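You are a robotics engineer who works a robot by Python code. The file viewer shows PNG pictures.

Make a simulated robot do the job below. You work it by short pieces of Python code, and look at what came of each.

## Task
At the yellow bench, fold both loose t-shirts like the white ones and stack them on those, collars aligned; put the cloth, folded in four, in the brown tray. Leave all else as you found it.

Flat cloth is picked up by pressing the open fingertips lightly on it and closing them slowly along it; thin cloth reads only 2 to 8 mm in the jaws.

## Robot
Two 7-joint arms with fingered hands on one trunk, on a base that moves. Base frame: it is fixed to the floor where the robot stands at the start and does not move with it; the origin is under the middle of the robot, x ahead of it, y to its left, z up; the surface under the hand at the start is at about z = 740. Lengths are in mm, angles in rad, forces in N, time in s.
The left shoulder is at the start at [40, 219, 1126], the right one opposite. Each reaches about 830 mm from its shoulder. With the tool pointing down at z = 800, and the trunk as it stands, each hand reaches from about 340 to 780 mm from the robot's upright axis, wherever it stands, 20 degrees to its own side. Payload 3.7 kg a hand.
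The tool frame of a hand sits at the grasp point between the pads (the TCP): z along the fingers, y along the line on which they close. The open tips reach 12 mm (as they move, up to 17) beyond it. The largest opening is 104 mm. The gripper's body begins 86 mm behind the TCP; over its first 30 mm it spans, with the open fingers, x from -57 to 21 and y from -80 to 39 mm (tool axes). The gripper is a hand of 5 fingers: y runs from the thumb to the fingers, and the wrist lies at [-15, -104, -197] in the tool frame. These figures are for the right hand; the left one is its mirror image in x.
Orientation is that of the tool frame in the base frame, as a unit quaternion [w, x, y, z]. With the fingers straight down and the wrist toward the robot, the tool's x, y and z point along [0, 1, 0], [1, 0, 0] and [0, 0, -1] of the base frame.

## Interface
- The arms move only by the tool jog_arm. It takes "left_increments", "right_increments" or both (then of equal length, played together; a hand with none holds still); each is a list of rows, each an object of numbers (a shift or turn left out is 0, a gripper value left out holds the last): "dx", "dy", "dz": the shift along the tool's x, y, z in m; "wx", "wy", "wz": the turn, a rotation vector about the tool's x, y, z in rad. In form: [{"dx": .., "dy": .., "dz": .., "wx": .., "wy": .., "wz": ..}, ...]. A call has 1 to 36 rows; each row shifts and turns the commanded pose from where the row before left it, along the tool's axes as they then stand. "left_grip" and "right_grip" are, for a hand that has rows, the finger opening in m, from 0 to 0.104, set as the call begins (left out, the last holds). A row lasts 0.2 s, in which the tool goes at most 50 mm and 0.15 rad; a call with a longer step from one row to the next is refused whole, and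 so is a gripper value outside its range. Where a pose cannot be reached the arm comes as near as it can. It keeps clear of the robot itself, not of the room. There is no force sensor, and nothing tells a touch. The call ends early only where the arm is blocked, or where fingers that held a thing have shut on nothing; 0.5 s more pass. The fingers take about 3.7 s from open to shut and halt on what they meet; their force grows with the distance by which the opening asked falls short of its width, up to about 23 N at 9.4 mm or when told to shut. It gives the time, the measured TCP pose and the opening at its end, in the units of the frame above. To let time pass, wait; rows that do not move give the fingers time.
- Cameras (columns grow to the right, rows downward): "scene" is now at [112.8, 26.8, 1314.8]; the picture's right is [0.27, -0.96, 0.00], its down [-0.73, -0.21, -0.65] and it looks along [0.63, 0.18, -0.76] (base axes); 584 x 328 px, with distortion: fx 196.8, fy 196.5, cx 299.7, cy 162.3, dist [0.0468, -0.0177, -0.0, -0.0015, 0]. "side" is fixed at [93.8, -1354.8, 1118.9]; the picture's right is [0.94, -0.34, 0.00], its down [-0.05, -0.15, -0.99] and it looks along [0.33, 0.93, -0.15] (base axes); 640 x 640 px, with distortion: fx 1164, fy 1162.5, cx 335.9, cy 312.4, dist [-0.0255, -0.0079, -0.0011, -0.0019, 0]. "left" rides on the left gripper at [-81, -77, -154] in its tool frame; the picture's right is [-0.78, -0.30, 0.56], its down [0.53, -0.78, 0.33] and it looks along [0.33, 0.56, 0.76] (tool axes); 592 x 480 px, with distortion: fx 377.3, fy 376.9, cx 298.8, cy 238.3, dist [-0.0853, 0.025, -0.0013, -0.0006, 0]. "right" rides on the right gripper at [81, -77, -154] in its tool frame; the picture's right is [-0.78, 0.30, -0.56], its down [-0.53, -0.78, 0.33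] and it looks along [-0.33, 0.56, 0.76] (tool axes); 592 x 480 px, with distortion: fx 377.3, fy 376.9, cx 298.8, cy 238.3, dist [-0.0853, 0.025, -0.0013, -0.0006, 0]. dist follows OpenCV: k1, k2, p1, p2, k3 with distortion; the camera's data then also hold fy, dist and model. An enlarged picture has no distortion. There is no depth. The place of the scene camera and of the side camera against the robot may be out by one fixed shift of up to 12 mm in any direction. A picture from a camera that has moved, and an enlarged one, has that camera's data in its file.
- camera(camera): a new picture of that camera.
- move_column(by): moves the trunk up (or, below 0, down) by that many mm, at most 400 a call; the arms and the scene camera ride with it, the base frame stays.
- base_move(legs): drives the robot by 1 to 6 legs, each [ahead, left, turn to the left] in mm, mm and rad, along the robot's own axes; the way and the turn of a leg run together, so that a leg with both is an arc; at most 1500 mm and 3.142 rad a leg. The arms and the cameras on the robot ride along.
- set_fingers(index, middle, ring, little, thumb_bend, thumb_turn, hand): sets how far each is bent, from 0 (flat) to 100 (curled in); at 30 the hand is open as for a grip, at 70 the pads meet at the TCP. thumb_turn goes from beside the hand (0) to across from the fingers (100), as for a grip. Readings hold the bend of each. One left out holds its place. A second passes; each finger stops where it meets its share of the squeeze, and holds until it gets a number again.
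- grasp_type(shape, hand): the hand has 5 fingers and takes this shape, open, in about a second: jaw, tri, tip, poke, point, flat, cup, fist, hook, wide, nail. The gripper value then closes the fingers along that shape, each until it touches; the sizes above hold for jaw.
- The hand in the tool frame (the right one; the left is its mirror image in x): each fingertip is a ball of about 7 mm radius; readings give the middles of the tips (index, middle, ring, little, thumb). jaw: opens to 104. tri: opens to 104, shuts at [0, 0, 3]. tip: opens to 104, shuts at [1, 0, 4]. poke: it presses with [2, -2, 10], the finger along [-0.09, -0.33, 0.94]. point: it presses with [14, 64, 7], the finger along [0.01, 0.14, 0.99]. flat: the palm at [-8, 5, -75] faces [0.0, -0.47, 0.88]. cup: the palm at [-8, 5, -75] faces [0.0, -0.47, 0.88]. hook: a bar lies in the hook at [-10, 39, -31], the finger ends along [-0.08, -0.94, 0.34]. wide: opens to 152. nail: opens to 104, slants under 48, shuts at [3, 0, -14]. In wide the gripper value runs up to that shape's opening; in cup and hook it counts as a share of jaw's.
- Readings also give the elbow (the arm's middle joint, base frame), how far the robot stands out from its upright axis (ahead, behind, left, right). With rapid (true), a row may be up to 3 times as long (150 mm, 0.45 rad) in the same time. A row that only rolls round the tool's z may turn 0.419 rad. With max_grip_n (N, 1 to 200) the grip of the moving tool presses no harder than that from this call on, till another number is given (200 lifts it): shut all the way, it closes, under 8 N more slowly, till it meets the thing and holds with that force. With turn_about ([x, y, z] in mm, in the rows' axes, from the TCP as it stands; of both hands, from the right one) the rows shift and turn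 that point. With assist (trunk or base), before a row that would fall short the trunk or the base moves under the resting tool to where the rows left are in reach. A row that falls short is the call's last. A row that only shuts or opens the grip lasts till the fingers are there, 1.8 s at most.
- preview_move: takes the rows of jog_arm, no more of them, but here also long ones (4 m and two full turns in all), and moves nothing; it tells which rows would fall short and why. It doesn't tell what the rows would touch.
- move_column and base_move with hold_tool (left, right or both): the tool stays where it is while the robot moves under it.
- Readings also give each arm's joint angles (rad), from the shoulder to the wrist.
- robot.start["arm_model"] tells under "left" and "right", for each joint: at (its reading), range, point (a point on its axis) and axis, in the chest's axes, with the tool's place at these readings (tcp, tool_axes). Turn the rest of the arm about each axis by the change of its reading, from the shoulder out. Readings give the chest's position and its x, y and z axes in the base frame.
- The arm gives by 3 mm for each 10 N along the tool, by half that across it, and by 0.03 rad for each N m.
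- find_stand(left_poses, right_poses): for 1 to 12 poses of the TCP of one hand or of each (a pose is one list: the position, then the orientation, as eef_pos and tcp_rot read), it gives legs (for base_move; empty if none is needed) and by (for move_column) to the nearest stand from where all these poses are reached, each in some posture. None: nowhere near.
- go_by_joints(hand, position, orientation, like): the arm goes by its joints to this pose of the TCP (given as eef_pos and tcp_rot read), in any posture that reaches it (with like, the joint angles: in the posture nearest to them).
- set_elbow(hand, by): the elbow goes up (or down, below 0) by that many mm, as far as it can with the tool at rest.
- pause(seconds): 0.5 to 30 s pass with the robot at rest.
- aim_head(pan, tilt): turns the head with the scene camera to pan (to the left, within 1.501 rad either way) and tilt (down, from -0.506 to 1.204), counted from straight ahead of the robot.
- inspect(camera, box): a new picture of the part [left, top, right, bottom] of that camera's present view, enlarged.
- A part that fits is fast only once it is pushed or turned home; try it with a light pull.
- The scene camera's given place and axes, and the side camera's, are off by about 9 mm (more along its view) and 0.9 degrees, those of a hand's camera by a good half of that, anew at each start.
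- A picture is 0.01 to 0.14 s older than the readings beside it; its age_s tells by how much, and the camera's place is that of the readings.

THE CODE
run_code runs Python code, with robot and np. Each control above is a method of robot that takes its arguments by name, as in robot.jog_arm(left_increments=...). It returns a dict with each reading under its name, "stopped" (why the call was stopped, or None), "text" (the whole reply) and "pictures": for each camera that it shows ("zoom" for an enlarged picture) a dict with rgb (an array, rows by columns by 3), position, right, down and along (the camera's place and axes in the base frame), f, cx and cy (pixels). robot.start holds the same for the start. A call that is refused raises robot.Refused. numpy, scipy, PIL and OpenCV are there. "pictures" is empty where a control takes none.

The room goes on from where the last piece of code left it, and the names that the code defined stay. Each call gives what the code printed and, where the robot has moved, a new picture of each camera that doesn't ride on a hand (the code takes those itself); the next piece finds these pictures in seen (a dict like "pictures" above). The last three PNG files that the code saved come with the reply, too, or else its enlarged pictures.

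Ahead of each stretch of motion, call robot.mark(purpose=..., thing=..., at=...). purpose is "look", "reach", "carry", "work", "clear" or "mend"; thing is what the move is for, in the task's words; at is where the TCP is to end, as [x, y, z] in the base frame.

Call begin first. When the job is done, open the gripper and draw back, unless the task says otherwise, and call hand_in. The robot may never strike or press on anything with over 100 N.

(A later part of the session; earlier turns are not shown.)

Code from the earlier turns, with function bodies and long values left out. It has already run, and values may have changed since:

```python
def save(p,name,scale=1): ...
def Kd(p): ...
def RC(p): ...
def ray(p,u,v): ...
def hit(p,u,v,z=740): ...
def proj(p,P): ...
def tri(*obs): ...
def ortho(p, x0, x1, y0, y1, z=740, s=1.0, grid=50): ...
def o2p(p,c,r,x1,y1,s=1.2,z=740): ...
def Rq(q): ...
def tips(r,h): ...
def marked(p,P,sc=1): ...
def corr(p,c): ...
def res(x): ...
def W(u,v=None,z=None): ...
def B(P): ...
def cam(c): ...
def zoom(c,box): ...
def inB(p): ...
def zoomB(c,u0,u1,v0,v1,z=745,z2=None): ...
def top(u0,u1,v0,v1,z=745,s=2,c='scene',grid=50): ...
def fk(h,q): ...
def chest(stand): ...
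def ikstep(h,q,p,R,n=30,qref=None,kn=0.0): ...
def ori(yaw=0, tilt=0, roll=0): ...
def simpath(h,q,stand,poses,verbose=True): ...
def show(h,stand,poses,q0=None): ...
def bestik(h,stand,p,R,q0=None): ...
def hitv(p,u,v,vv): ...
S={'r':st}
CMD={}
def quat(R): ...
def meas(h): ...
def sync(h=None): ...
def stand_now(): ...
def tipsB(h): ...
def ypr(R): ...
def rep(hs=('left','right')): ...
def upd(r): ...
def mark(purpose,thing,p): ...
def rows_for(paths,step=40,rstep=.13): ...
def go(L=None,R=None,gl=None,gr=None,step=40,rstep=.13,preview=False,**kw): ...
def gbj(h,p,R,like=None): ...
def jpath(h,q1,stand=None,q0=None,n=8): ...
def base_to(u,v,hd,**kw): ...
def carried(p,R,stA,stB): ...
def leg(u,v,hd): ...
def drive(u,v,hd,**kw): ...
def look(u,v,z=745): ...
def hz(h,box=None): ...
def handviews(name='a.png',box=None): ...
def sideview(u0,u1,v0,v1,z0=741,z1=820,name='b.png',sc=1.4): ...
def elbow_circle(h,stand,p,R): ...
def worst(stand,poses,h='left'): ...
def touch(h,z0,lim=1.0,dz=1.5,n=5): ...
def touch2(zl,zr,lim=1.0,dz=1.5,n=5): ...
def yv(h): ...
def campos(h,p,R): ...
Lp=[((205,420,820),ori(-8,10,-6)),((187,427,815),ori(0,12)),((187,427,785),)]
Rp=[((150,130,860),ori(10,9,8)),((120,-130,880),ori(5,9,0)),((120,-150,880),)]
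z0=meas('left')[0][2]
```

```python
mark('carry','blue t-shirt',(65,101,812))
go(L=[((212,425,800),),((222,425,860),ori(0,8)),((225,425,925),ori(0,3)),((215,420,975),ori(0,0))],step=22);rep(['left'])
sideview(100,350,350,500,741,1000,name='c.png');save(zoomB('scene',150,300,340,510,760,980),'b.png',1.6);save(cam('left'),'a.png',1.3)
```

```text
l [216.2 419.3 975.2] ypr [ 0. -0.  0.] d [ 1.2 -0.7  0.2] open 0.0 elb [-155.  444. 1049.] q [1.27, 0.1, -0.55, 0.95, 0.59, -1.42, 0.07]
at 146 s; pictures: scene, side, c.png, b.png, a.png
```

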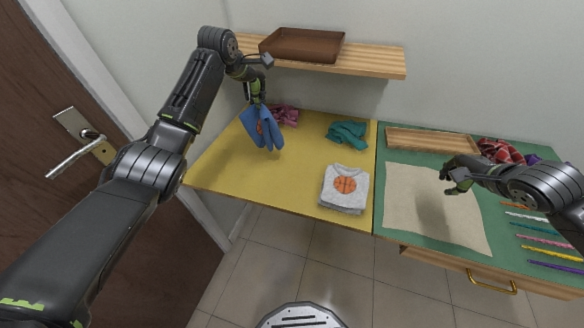

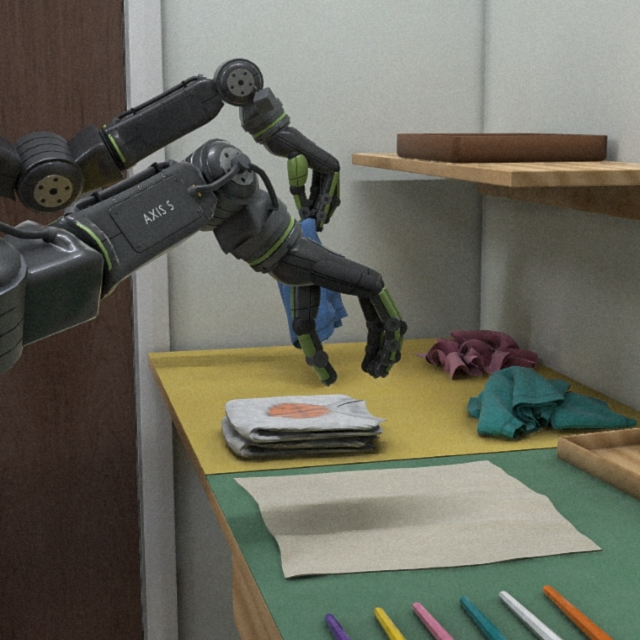

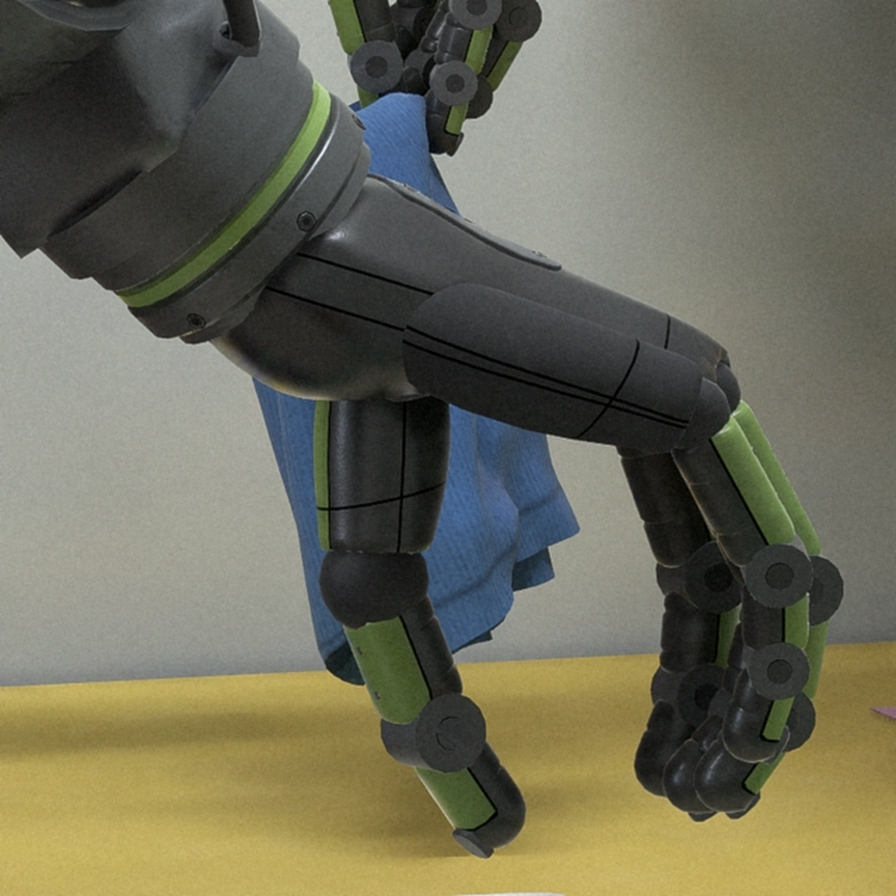

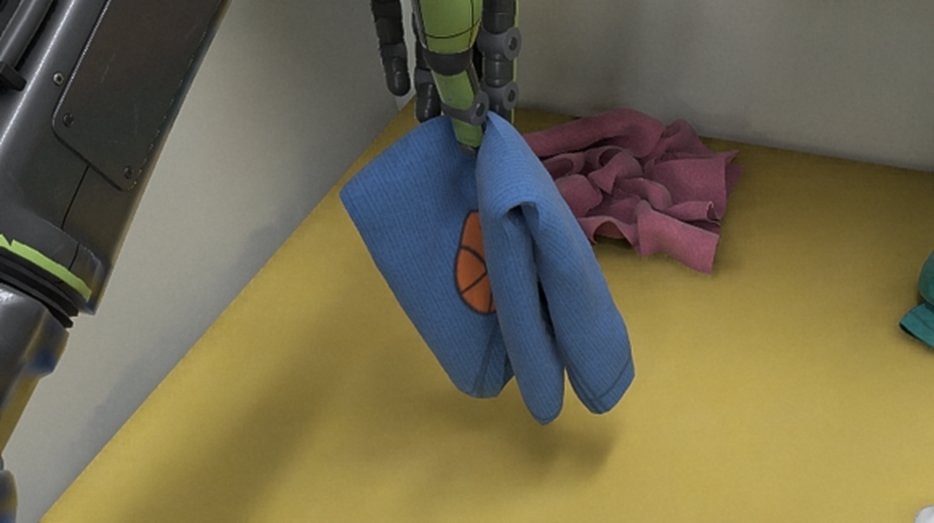

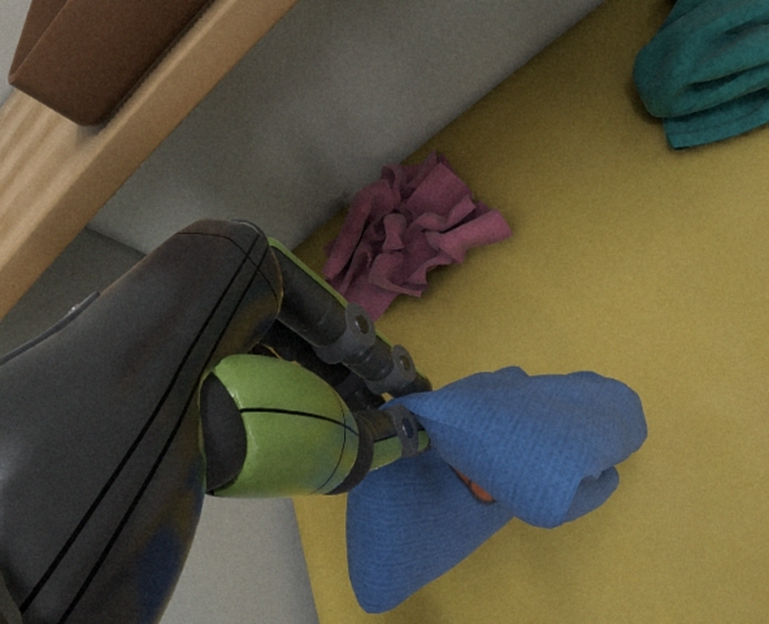

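```python
PP=[((190,101,985),ori(-180,-35)),((175,101,935),ori(-180,-40)),((120,101,870),ori(-180,-45)),((65,101,812),ori(-180,-50))]
for sd_ in[(-300,60,10,1126),(-300,60,10,1220),(-290,20,-5,1220)]:
    print(sd_,worst(sd_,PP));show('left',sd_,PP,q0=[1.2,.2,-1.2,1.4,.8,-1.5,-2.4])
```

```text
(-300, 60, 10, 1126) [(335, 508), (354, 472), (375, 407), (380, 359)]
  l (190, 101, 985) e0 [1.65, 0.05, -1.41, 1.31, 1.64, -1.76, -2.04] sh [-300.  281. 1127.] el [  12.  333. 1155.] wr [ 162.   86. 1206.]
  l (175, 101, 935) e0 [1.46, 0.1, -1.34, 1.51, 1.39, -1.76, -1.94] sh [-300.  281. 1127.] el [   9.  348. 1096.] wr [ 128.   86. 1153.]
  l (120, 101, 870) e0 [1.24, 0.17, -1.37, 1.82, 1.14, -1.76, -1.76] sh [-300.  281. 1127.] el [ -11.  367. 1027.] wr [  54.   86. 1083.]
  l (65, 101, 812) e0 [1.04, 0.21, -1.47, 2.02, 0.86, -1.76, -1.63] sh [-300.  281. 1127.] el [-40. 375. 971.] wr [ -19.   86. 1019.]
(-300, 60, 10, 1220) [(338, 502), (352, 476), (370, 428), (376, 398)]
  l (190, 101, 985) e0 [1.37, 0.05, -1.33, 1.34, 1.35, -1.76, -2.06] sh [-300.  281. 1221.] el [   8.  331. 1161.] wr [ 162.   86. 1206.]
  l (175, 101, 935) e0 [1.16, 0.08, -1.27, 1.49, 1.09, -1.76, -2.02] sh [-300.  281. 1221.] el [ -12.  338. 1101.] wr [ 128.   86. 1153.]
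  l (120, 101, 870) e0 [0.92, 0.15, -1.3, 1.72, 0.81, -1.74, -1.93] sh [-300.  281. 1221.] el [ -55.  354. 1033.] wr [  54.   86. 1083.]
  l (65, 101, 812) e0 [0.73, 0.22, -1.43, 1.86, 0.55, -1.66, -1.83] sh [-300.  281. 1221.] el [-99. 367. 990.] wr [ -19.   86. 1019.]
(-290, 20, -5, 1220) [(360, 422), (368, 396), (377, 351), (379, 330)]
  l (190, 101, 985) e0 [1.33, 0.54, -1.3, 1.75, 1.42, -1.76, -1.88] sh [-233.  234. 1221.] el [  54.  355. 1158.] wr [ 162.   86. 1206.]
  l (175, 101, 935) e0 [1.11, 0.54, -1.22, 1.86, 1.17, -1.76, -1.85] sh [-233.  234. 1221.] el [  34.  359. 1102.] wr [ 128.   86. 1153.]
  l (120, 101, 870) e0 [0.82, 0.56, -1.2, 2.05, 0.84, -1.75, -1.77] sh [-233.  234. 1221.] el [ -12.  368. 1036.] wr [  54.   86. 1083.]
  l (65, 101, 812) e0 [0.62, 0.58, -1.33, 2.14, 0.51, -1.67, -1.68] sh [-233.  234. 1221.] el [-56. 376. 999.] wr [ -19.   86. 1019.]
at 146 s; pictures: none, as the robot has not moved
```

```python
Lp=[((160,370,990),ori(-60,-15)),((95,290,995),ori(-120,-28)),((70,215,995),ori(-170,-35))]
go(L=Lp,preview=True)
go(L=Lp,step=25,rstep=.13);rep(['left'])
drive(-305,60,10);look(150,150);rep()
sideview(50,300,30,180,741,1000,name='c.png');save(zoomB('scene',30,300,0,220,760,980),'b.png',1.6);save(cam('left'),'a.png',1.3)
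```

```text
25 rows: every row is in reach
l [ 71.1 213.9 995.2] ypr [-170.  -35.   -0.] d [ 1.1 -1.1  0.2] open 0.0 elb [-139.  419. 1173.] q [1.71, 0.04, -1.46, 1.32, 1.71, -1.74, -2.01]
stand [-302.6   59.    10.7 1126.3] None [500.0, 370.0, 280.0, 580.0]
l [179.2  97.4 994.8] ypr [-179.  -35.   -0.] d [0.2 0.1 0.1] open 0.0 elb [   5.  335. 1173.] q [1.71, 0.04, -1.46, 1.33, 1.71, -1.73, -2.01]
r [ 166.6 -270.3  879.8] ypr [-4.  9. -0.] d [ 0.   0.  -0.2] open 28.3 elb [-206. -434.  993.] q [-0.37, 1.1, 0.38, 2.28, 0.67, -1.23, 0.77]
at 156 s; pictures: scene, side, c.png, b.png, a.png
```

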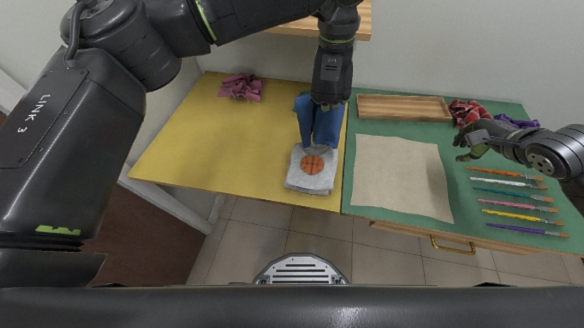

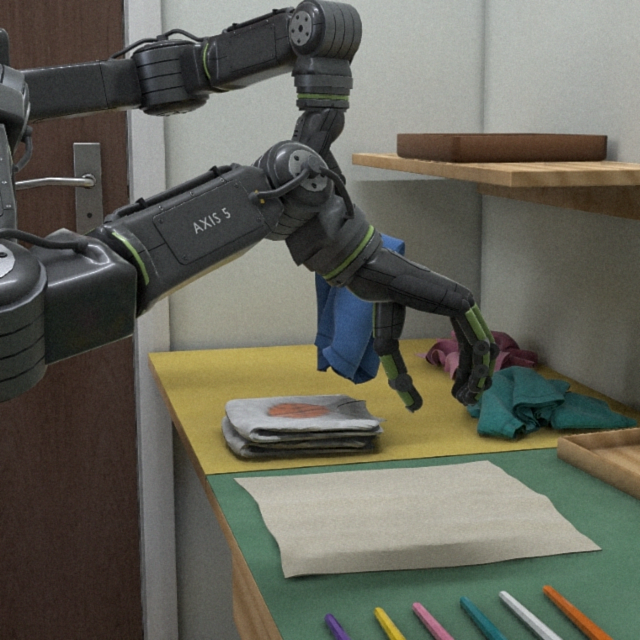

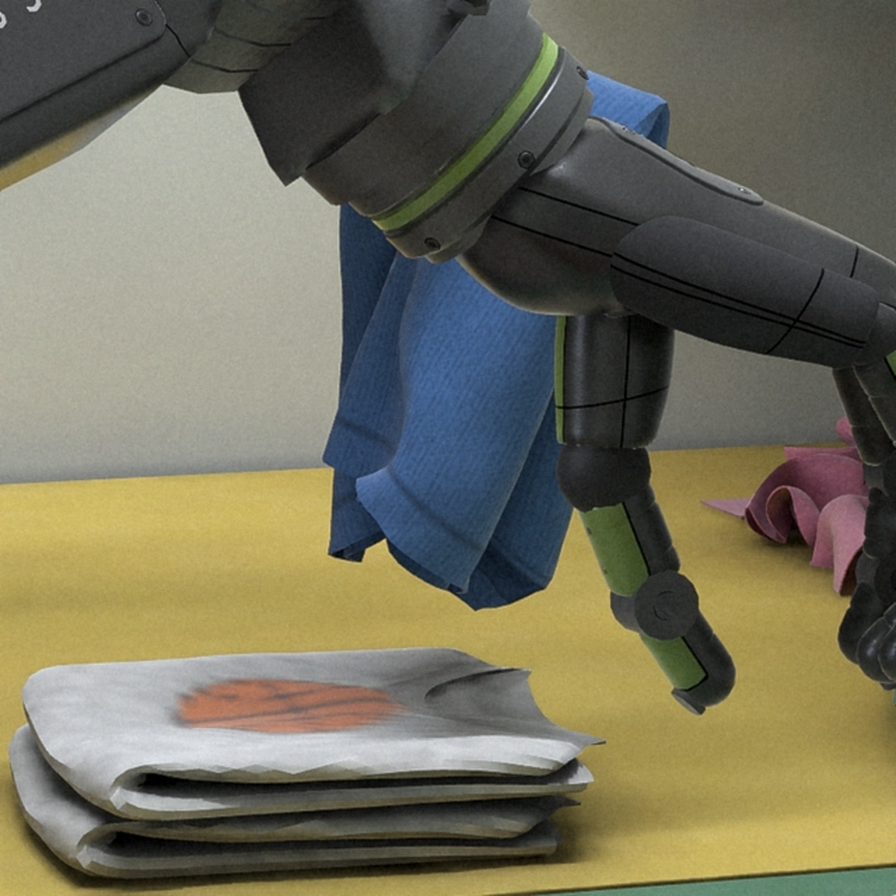

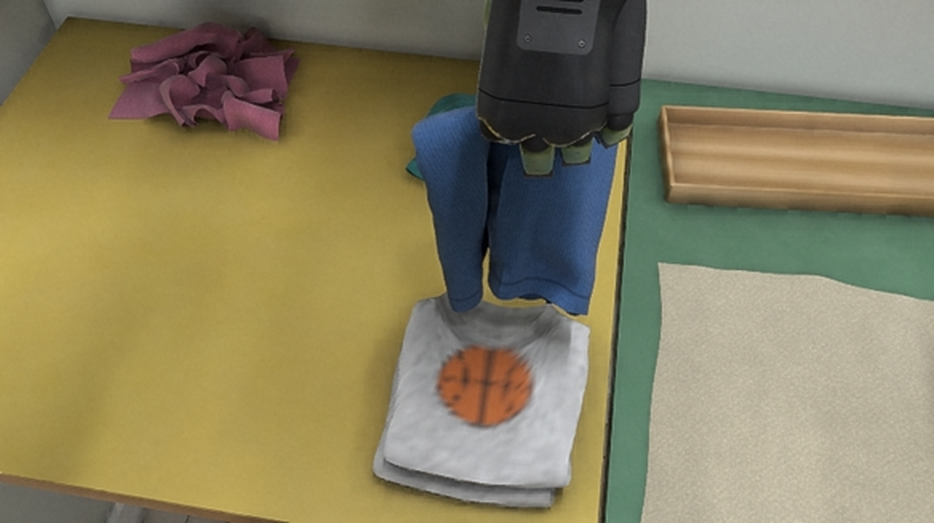

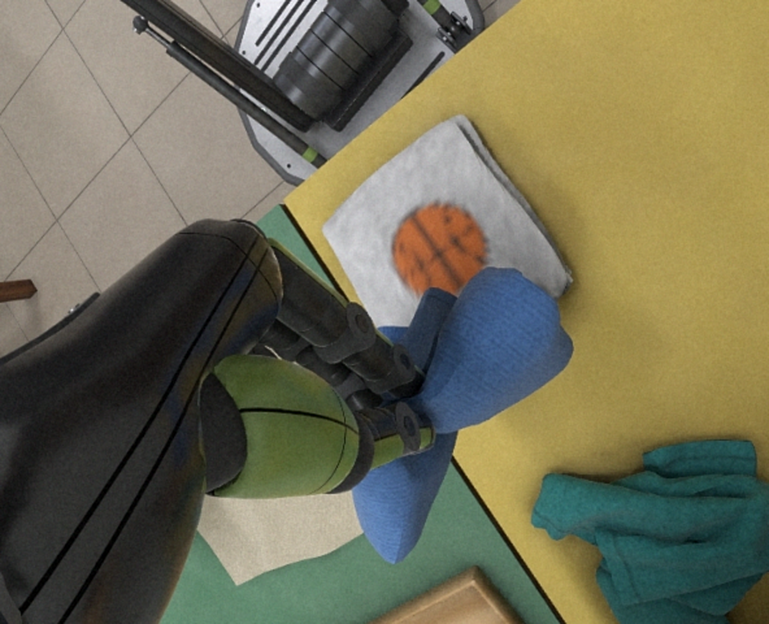

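```python
pa=zoomB('scene',140,230,30,170,810,980);save(pa,'b.png',1.8)
save(zoom('left',[250,180,470,450]),'a.png',1.5)
pb=zoomB('side',130,240,40,160,800,930);save(pb,'c.png',1.2)
```

```text
at 157 s; pictures: b.png, a.png, c.png
```

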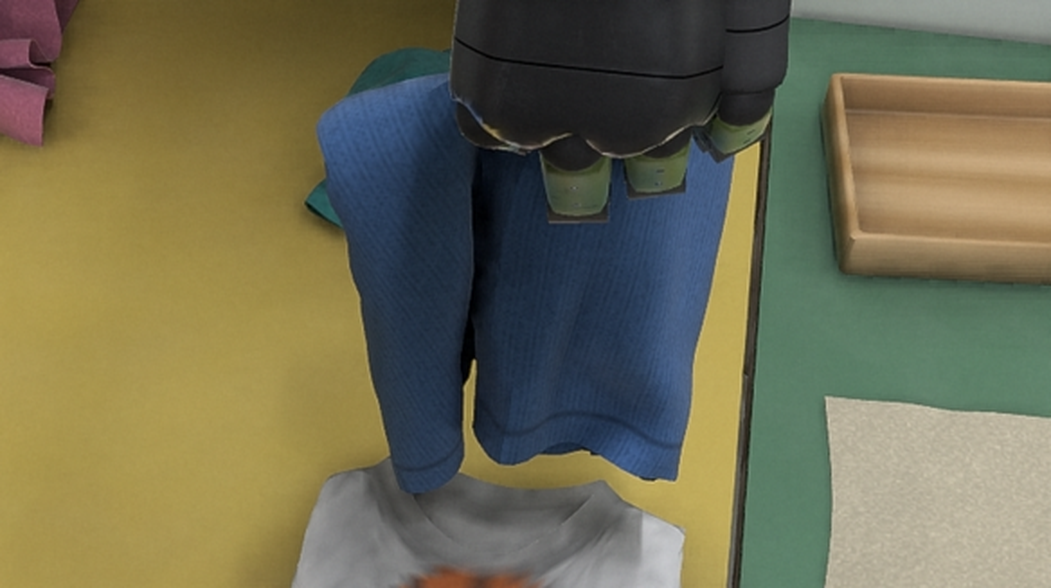

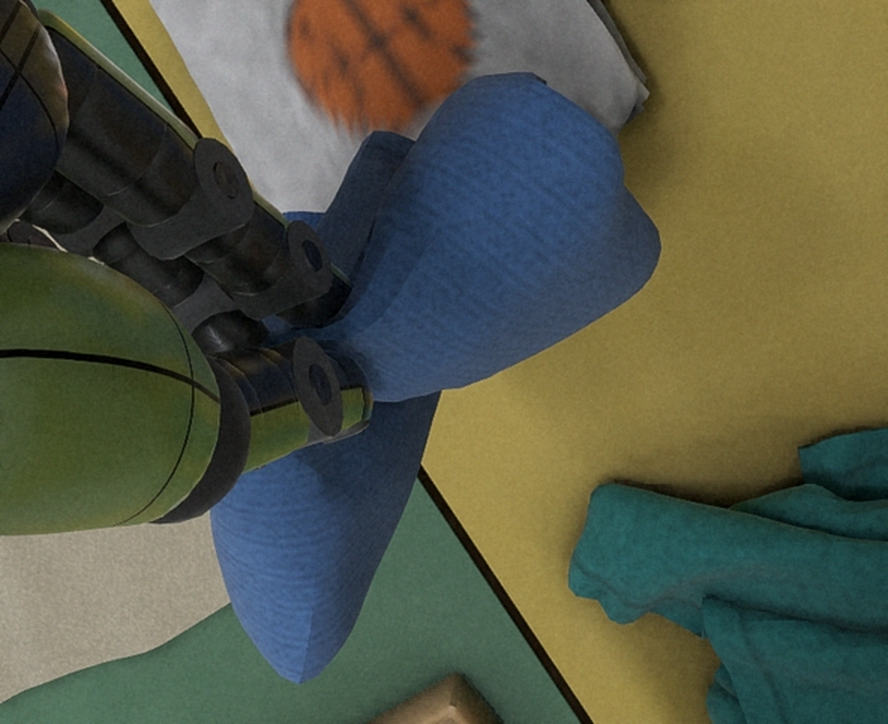

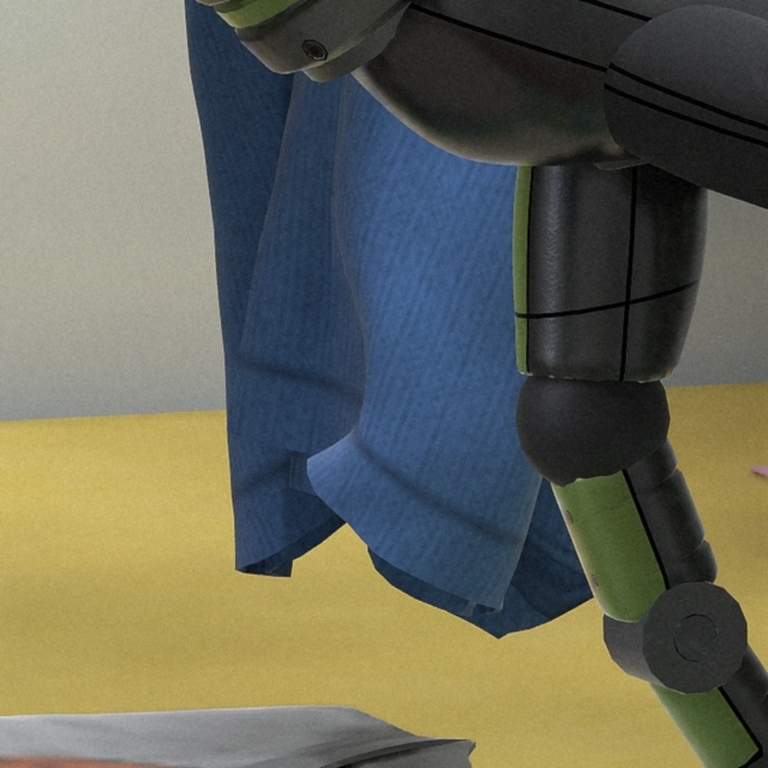

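```python
mark('mend','blue t-shirt',(85,310,778))
Lp=[((250,290,965),ori(-180,-35)),((258,310,925),),((232,310,888),ori(-180,-40)),((170,310,828),ori(-180,-45)),((110,310,790),ori(-180,-50)),((88,310,779),)]
go(L=Lp,preview=True)
go(L=Lp,step=[35,15,15,18,18,10]);rep(['left'])
save(top(20,340,180,450,760,2.6),'b.png');sideview(40,300,230,390,741,800,name='c.png');save(cam('left'),'a.png',1.3)
```

```text
16 rows: every row is in reach
l [ 87.5 310.4 778.9] ypr [-180.  -50.   -0.] d [-0.5  0.4 -0.1] open 0.0 elb [-138.  544. 1053.] q [1.24, 0.85, -1.7, 2.1, 0.98, -1.27, -1.96]
at 163 s; pictures: scene, side, b.png, c.png, a.png
```

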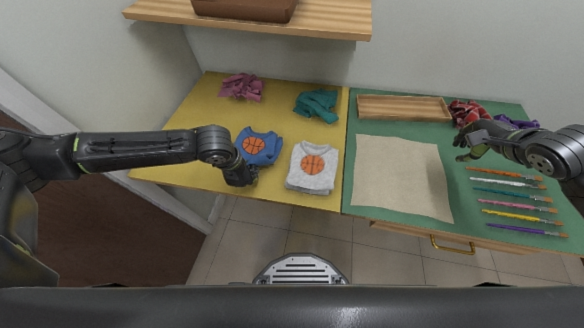

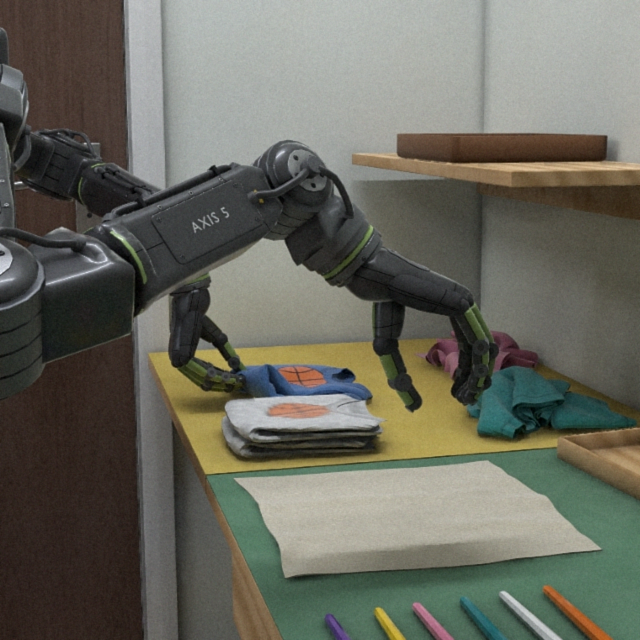

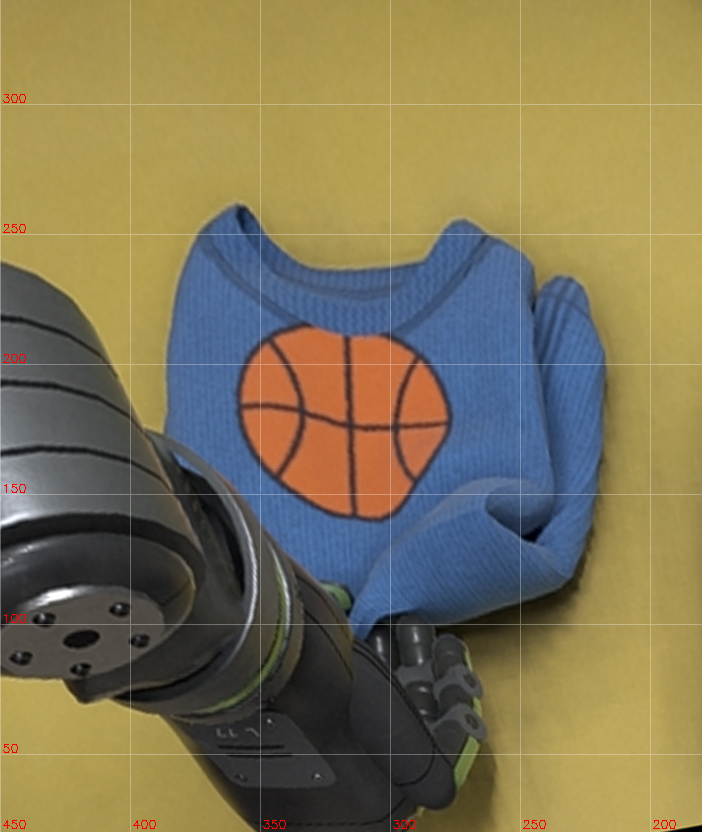

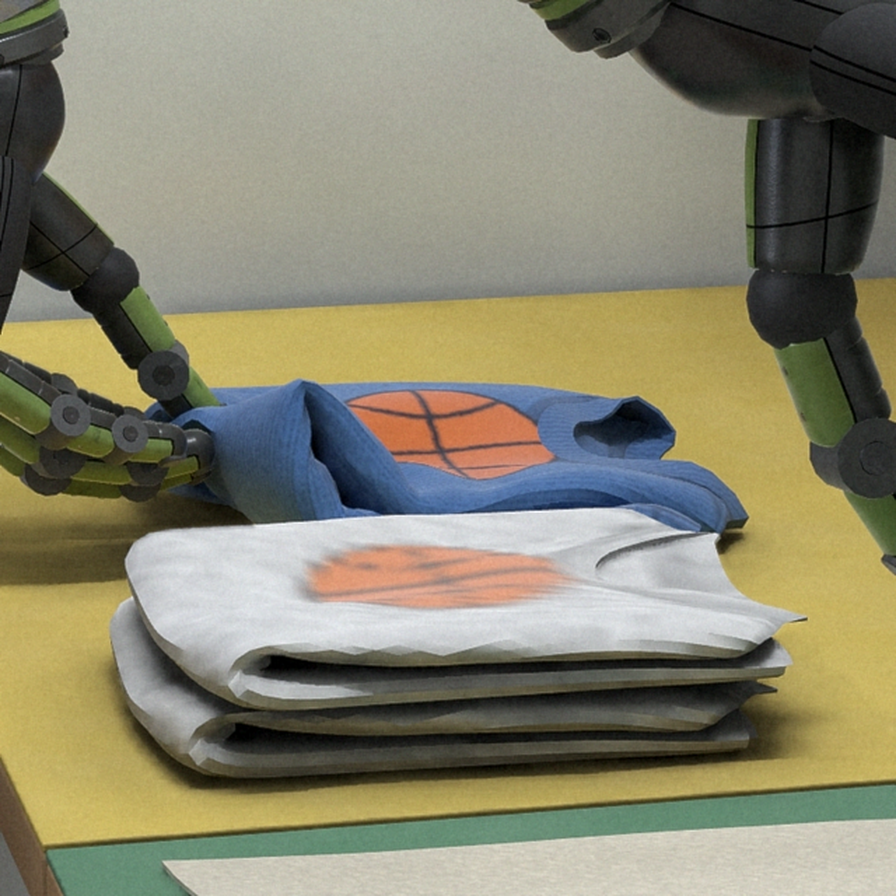

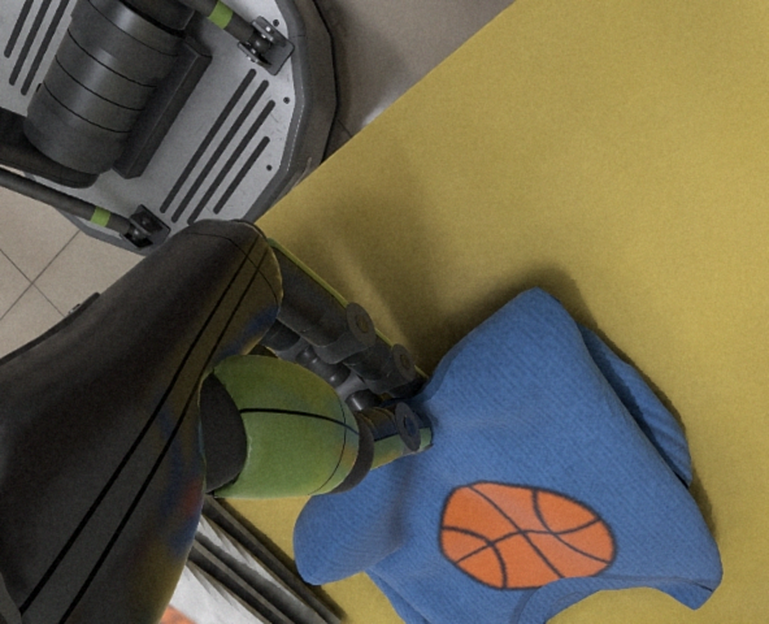

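```python
rep()
mark('clear','blue t-shirt',(-10,300,790))
p=CMD['left'][0]-10*yv('left')
go(L=[(p,)]*3,gl=24,step=3)
s_=stand_now();drive(s_[0]-100,s_[1]-4,s_[2]);rep()
save(top(20,340,180,450,760,2.6),'b.png');sideview(40,300,230,390,741,800,name='c.png');save(zoomB('scene',40,280,200,400,745,790),'a.png',1.7)
```

```text
l [ 87.5 310.4 778.9] ypr [-180.  -50.   -0.] d [-0.5  0.4 -0.1] open 0.0 elb [-138.  544. 1053.] q [1.24, 0.85, -1.7, 2.1, 0.98, -1.27, -1.96]
r [ 166.2 -270.   880.1] ypr [-4.  9. -0.] d [-0.4  0.3  0.1] open 28.3 elb [-206. -434.  993.] q [-0.38, 1.1, 0.38, 2.27, 0.67, -1.22, 0.76]
stand [-398.9   56.6   10.7 1126.3] None [460.0, 370.0, 510.0, 580.0]
l [ -1.2 305.3 786.3] ypr [-180.  -50.   -0.] d [0. 0. 0.] open 25.1 elb [-226.  539. 1061.] q [1.29, 0.84, -1.71, 2.09, 1.01, -1.27, -1.97]
r [  71.1 -274.4  880.1] ypr [-4.  9. -0.] d [0. 0. 0.] open 28.3 elb [-301. -438.  992.] q [-0.38, 1.1, 0.39, 2.27, 0.67, -1.22, 0.76]
at 167 s; pictures: scene, side, b.png, c.png, a.png
```

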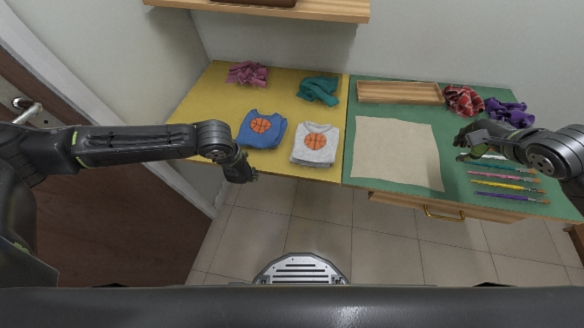

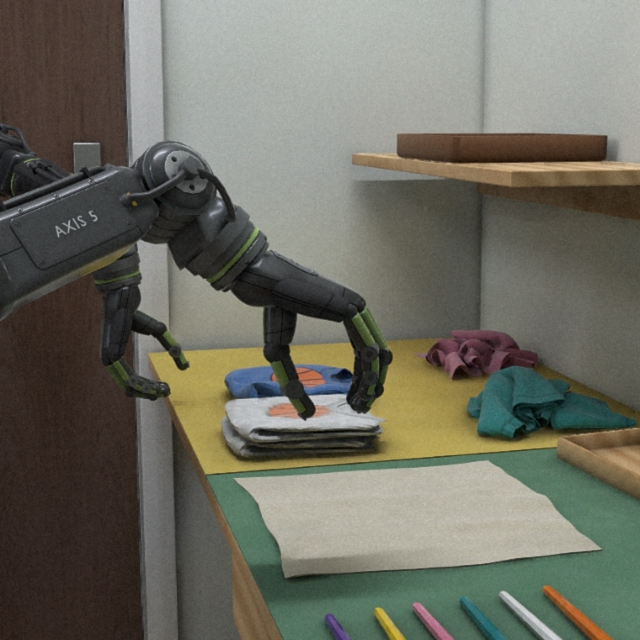

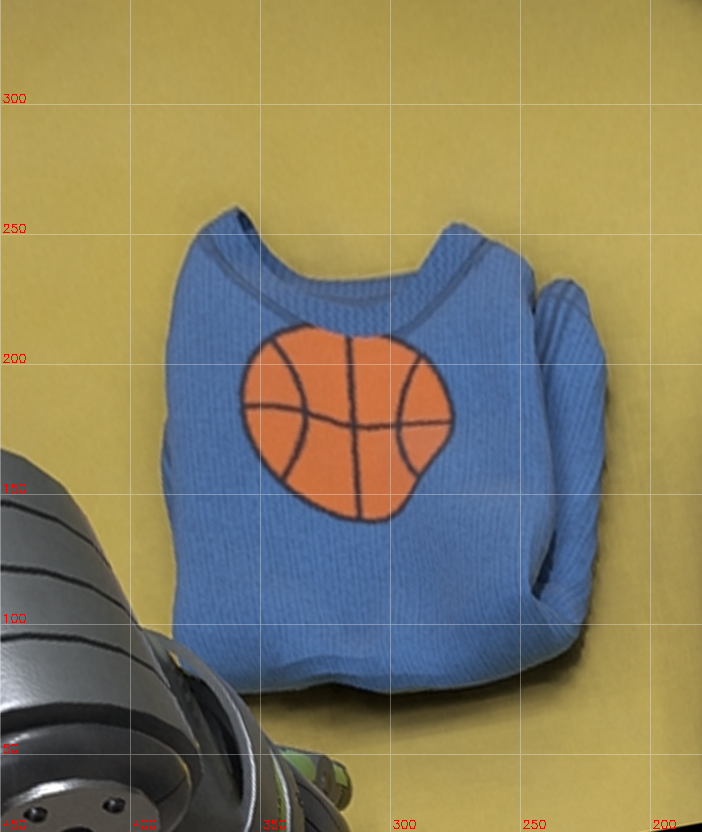

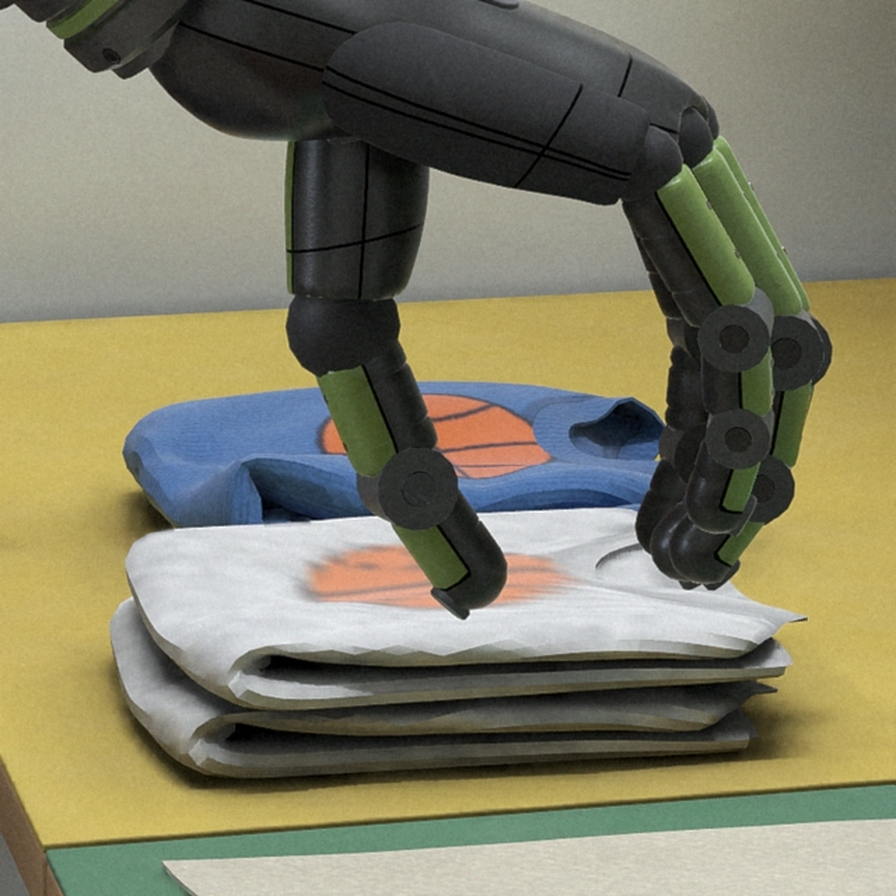

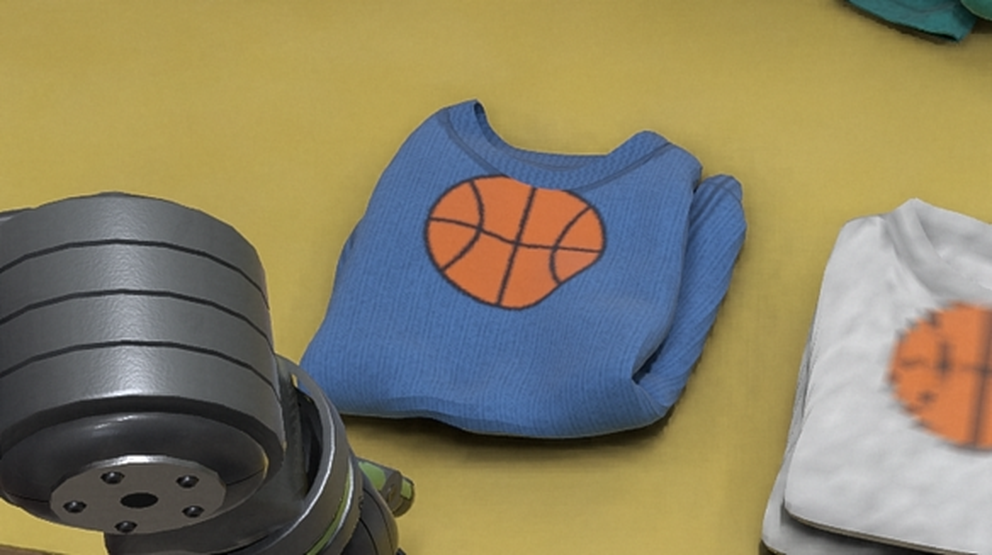

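```python
OL=ori(-20,10,-10);OR_=ori(20,10,10)
mark('reach','blue t-shirt',(88,308,785))
Lp=[((5,310,830),ori(-150,-35)),((35,330,835),ori(-90,-10)),((86,360,815),OL),((86,360,790),)]
Rp=[((70,-130,860),ori(5,10,3)),((70,80,850),ori(15,10,8)),((92,254,812),OR_),((92,254,785),)]
print(worst(stand_now(),[(w[0],w[1]) for w in Lp[:3]]))
go(L=Lp,R=Rp,preview=True)
go(L=Lp,R=Rp,gl=42,gr=42,step=[45,45,35,12],rstep=.14);rep()
for h in('left','right'):print(tipsB(h))
handviews()
save(np.hstack([ortho(inB(cam('left')),40,200,260,420,757,3),ortho(inB(cam('right')),40,200,190,350,757,3)]),'c.png');sideview(40,300,230,390,741,800,name='b.png')
```

```text
[(512, 398), (528, 474), (567, 436)]
26 rows: every row is in reach
l [ 86.9 360.  790.3] ypr [-20.  10. -10.] d [ 0.9 -0.   0.3] open 41.9 elb [-287.  563. 1035.] q [1.03, 1.01, -1.37, 1.67, 1.3, -0.51, 0.18]
r [ 92.6 253.7 784.7] ypr [20. 10. 10.] d [ 0.6 -0.3 -0.3] open 41.9 elb [-132.  -96.  876.] q [0.62, -0.01, -0.93, 1.55, -0.01, -1.25, 0.92]
[[111.7 345.6 791.9]
 [117.9 360.4 788.9]
 [122.2 375.6 789.9]
 [129.7 392.9 799.4]
 [ 60.5 368.2 782. ]]
[[117.1 269.5 786.8]
 [122.9 253.5 783.8]
 [129.2 237.9 783.8]
 [134.3 221.2 794.3]
 [ 66.5 245.8 777.4]]
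at 173 s; pictures: scene, side, a.png, c.png, b.png
```

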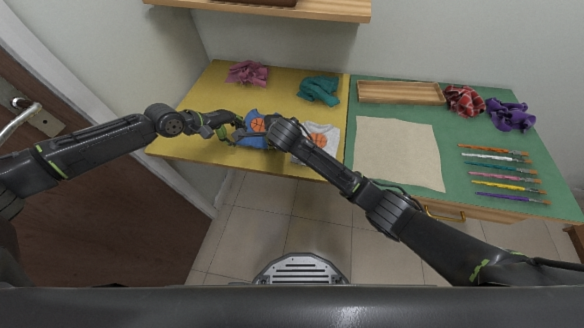

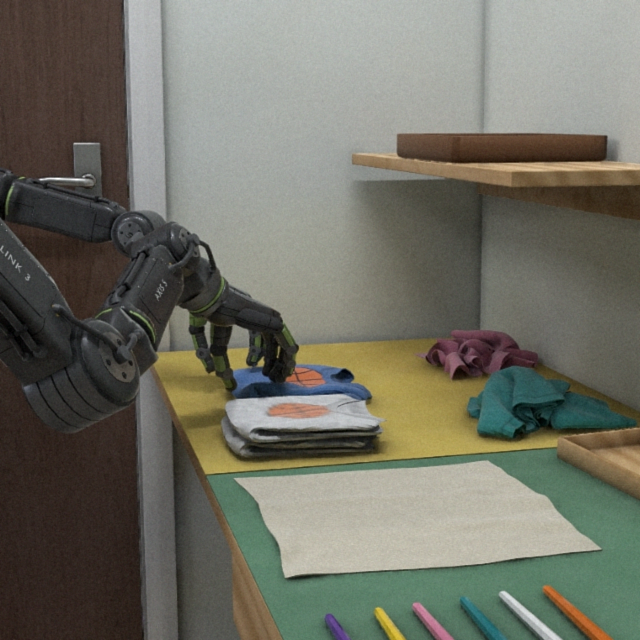

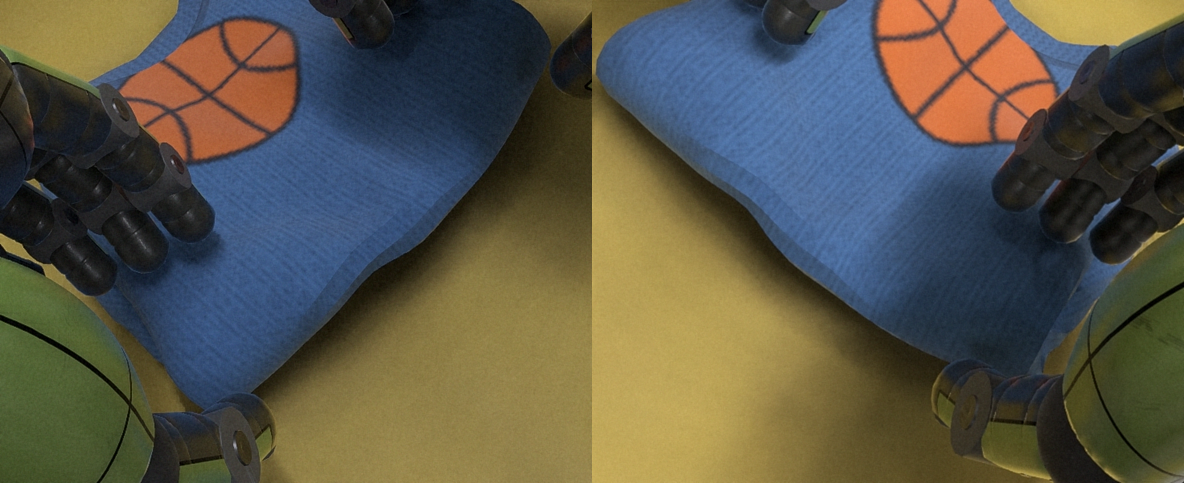

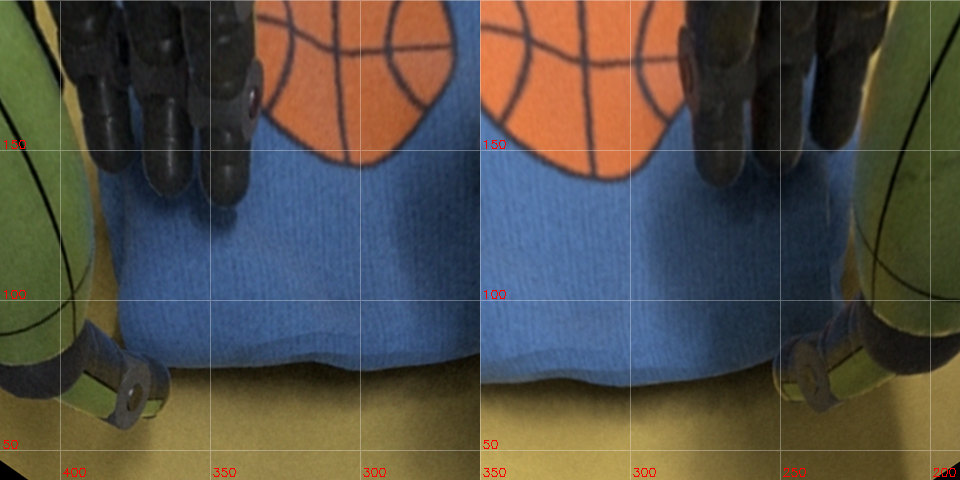

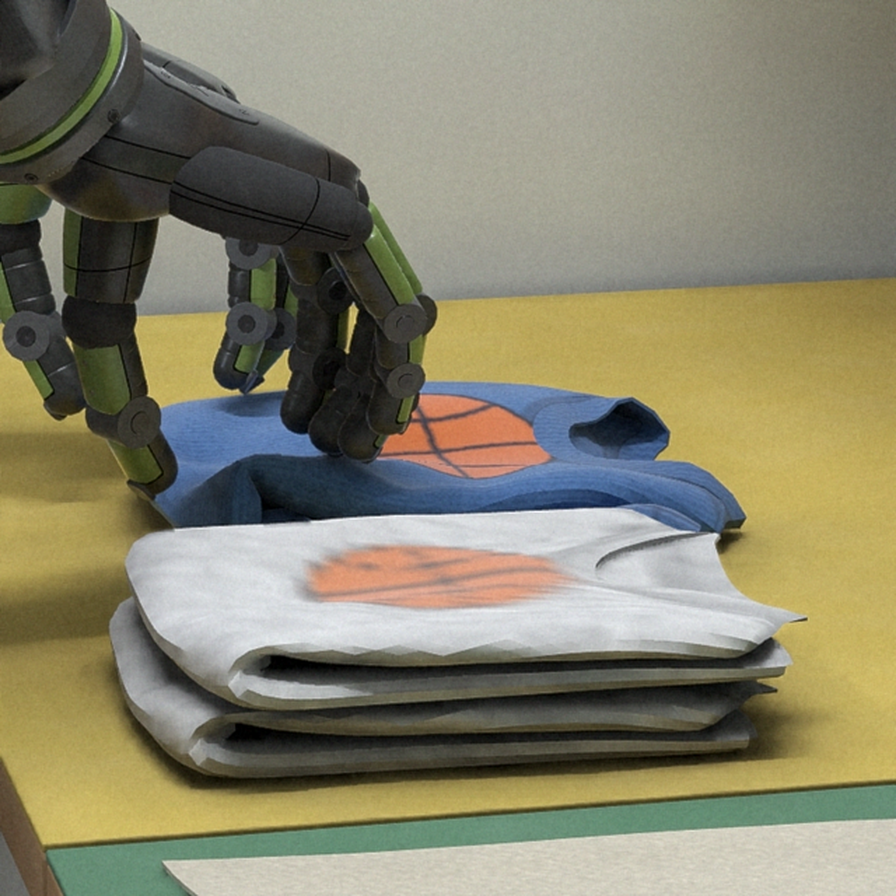

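```python
go(L=[((90,357,768),)],R=[((93,256,761),)],step=10)
touch2(762.5,755,dz=1.5,n=4)
def closein(h,d=14,dz=-2.5): return np.r_[(CMD[h][0]+d*np.r_[yv(h)[:2],0])[:2],meas(h)[0][2]+dz]
pl=closein('left',14,-3.5);pr=closein('right',14,-3.5)
go(L=[(pl,)]*3,R=[(pr,)]*3,gl=0,gr=0,step=2.1,max_grip_n=12)
rep();print(S['r']['left_fingertips'],S['r']['right_fingertips']);handviews();sideview(40,300,230,390,741,800,name='b.png')
```

```text
left 762.5 762.4 -0.2
right 755 755.2 0.4
left 761.0 761.8 0.7
right 753.5 754.9 1.6
left 759.5 761.5 1.9
l [104.7 352.1 762.7] ypr [-20.  10. -10.] d [ 1.6 -0.5  4.7] open 0.2 elb [-270.  549. 1018.] q [1.0, 0.92, -1.38, 1.55, 1.32, -0.46, 0.13]
r [107.7 259.9 756.6] ypr [20. 10. 10.] d [ 1.6 -0.4  4.6] open 9.4 elb [-134.  -89.  876.] q [0.62, -0.03, -0.94, 1.41, -0.03, -1.13, 0.93]
[[-5.2, 5.7, 5.3], [11.1, 8.4, 3.2], [27.4, 1.7, -1.0], [43.5, 1.9, -11.7], [-0.4, -12.4, 4.3]] [[6.0, 1.5, 2.9], [-10.5, 2.7, 3.7], [-28.0, 1.5, -0.8], [-43.3, 1.5, -11.8], [-0.2, -26.1, 2.6]]
at 180 s; pictures: scene, side, a.png, b.png
```

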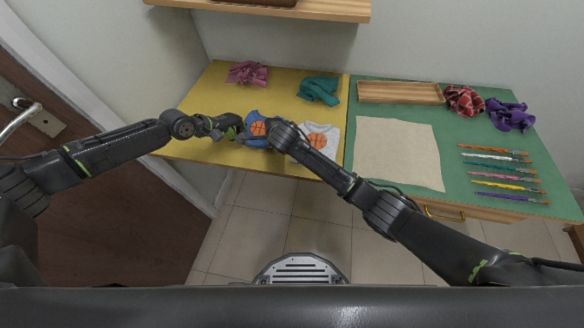

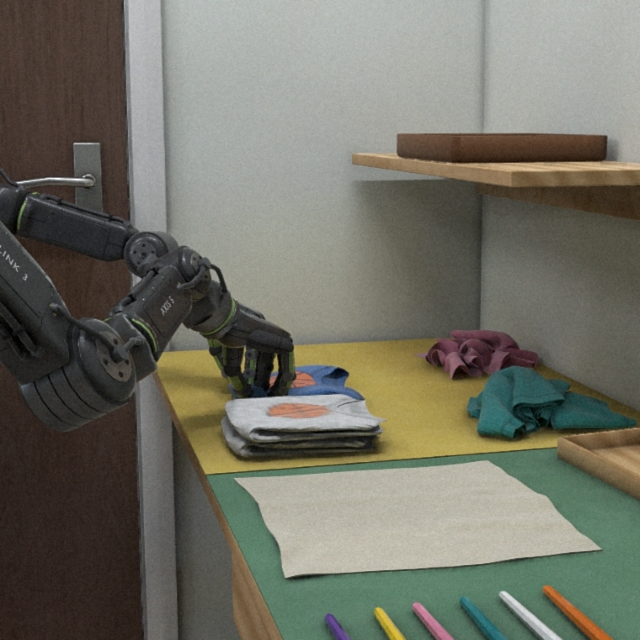

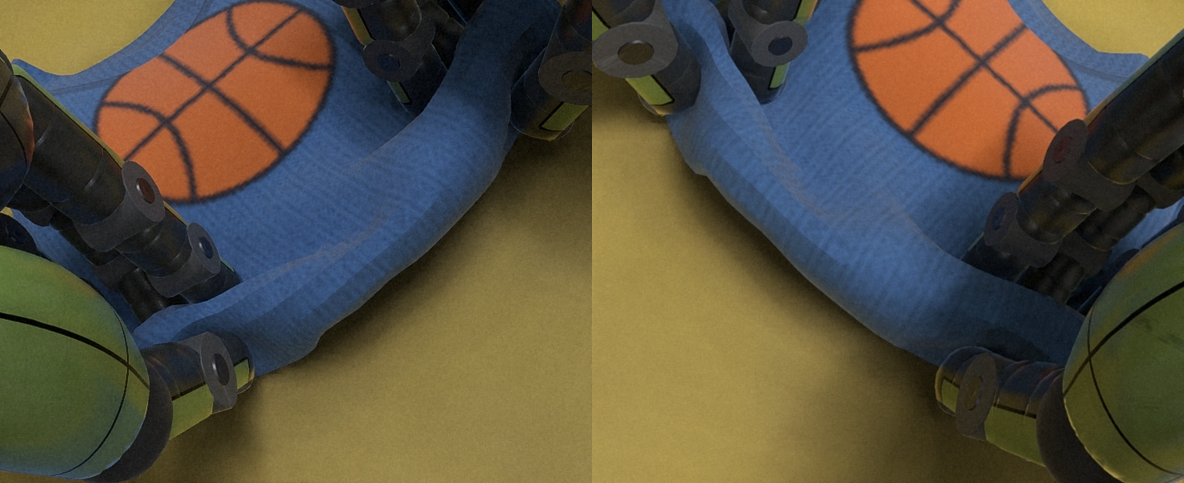

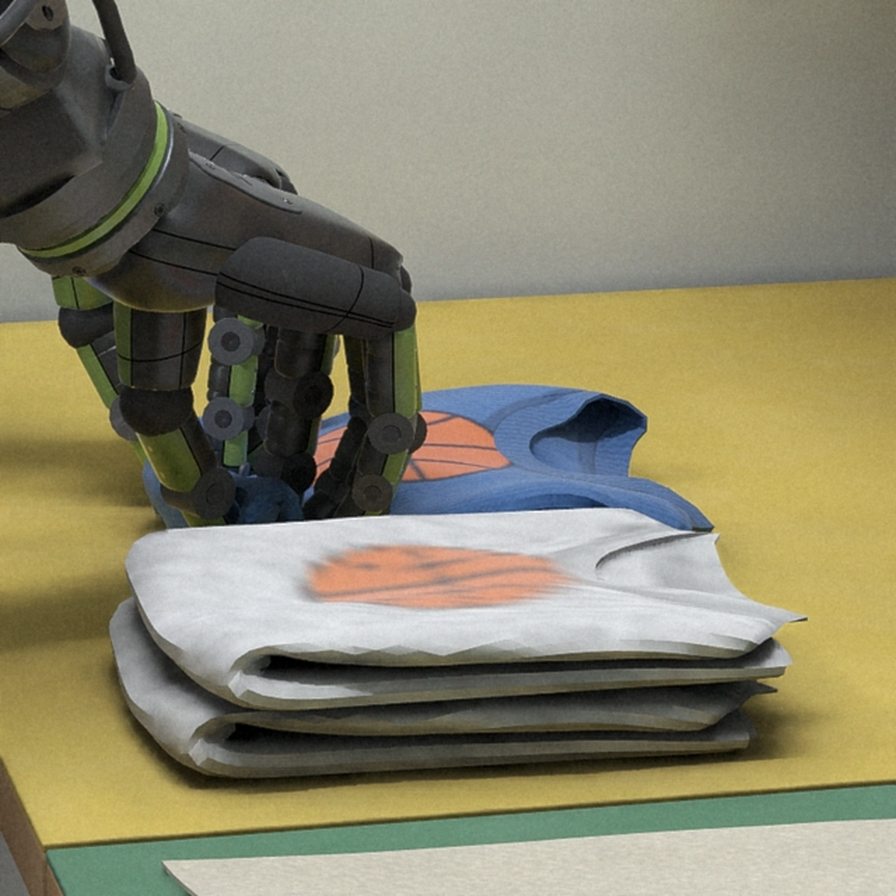

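```python
go(L=[((104,352,763),)]*4,R=[((106,260,757.5),)]*4,gl=0,gr=0,step=3)
print(S['r']['right_fingertips'],S['r']['right_opening']);handviews('c.png')
mark('carry','blue t-shirt',(65,101,812))
go(L=[((108,356,800),),((125,360,860),ori(-16,8,-13))],R=[((109,256,794),),((125,252,854),ori(16,8,13))],step=18)
print(S['r']['right_fingertips'],S['r']['right_opening'])
handviews();sideview(40,300,230,390,741,900,name='b.png')
```

```text
[[7.4, 2.2, 4.6], [-10.6, 2.5, 4.3], [-27.6, 0.0, -0.2], [-43.1, 0.2, -11.7], [0.9, -18.9, 2.7]] 0.5
[[7.9, 2.0, 4.6], [-10.6, 2.5, 4.3], [-27.6, 0.0, -0.2], [-43.1, 0.2, -11.7], [0.9, -18.9, 2.7]] 0.2
at 186 s; pictures: scene, side, c.png, a.png, b.png
```

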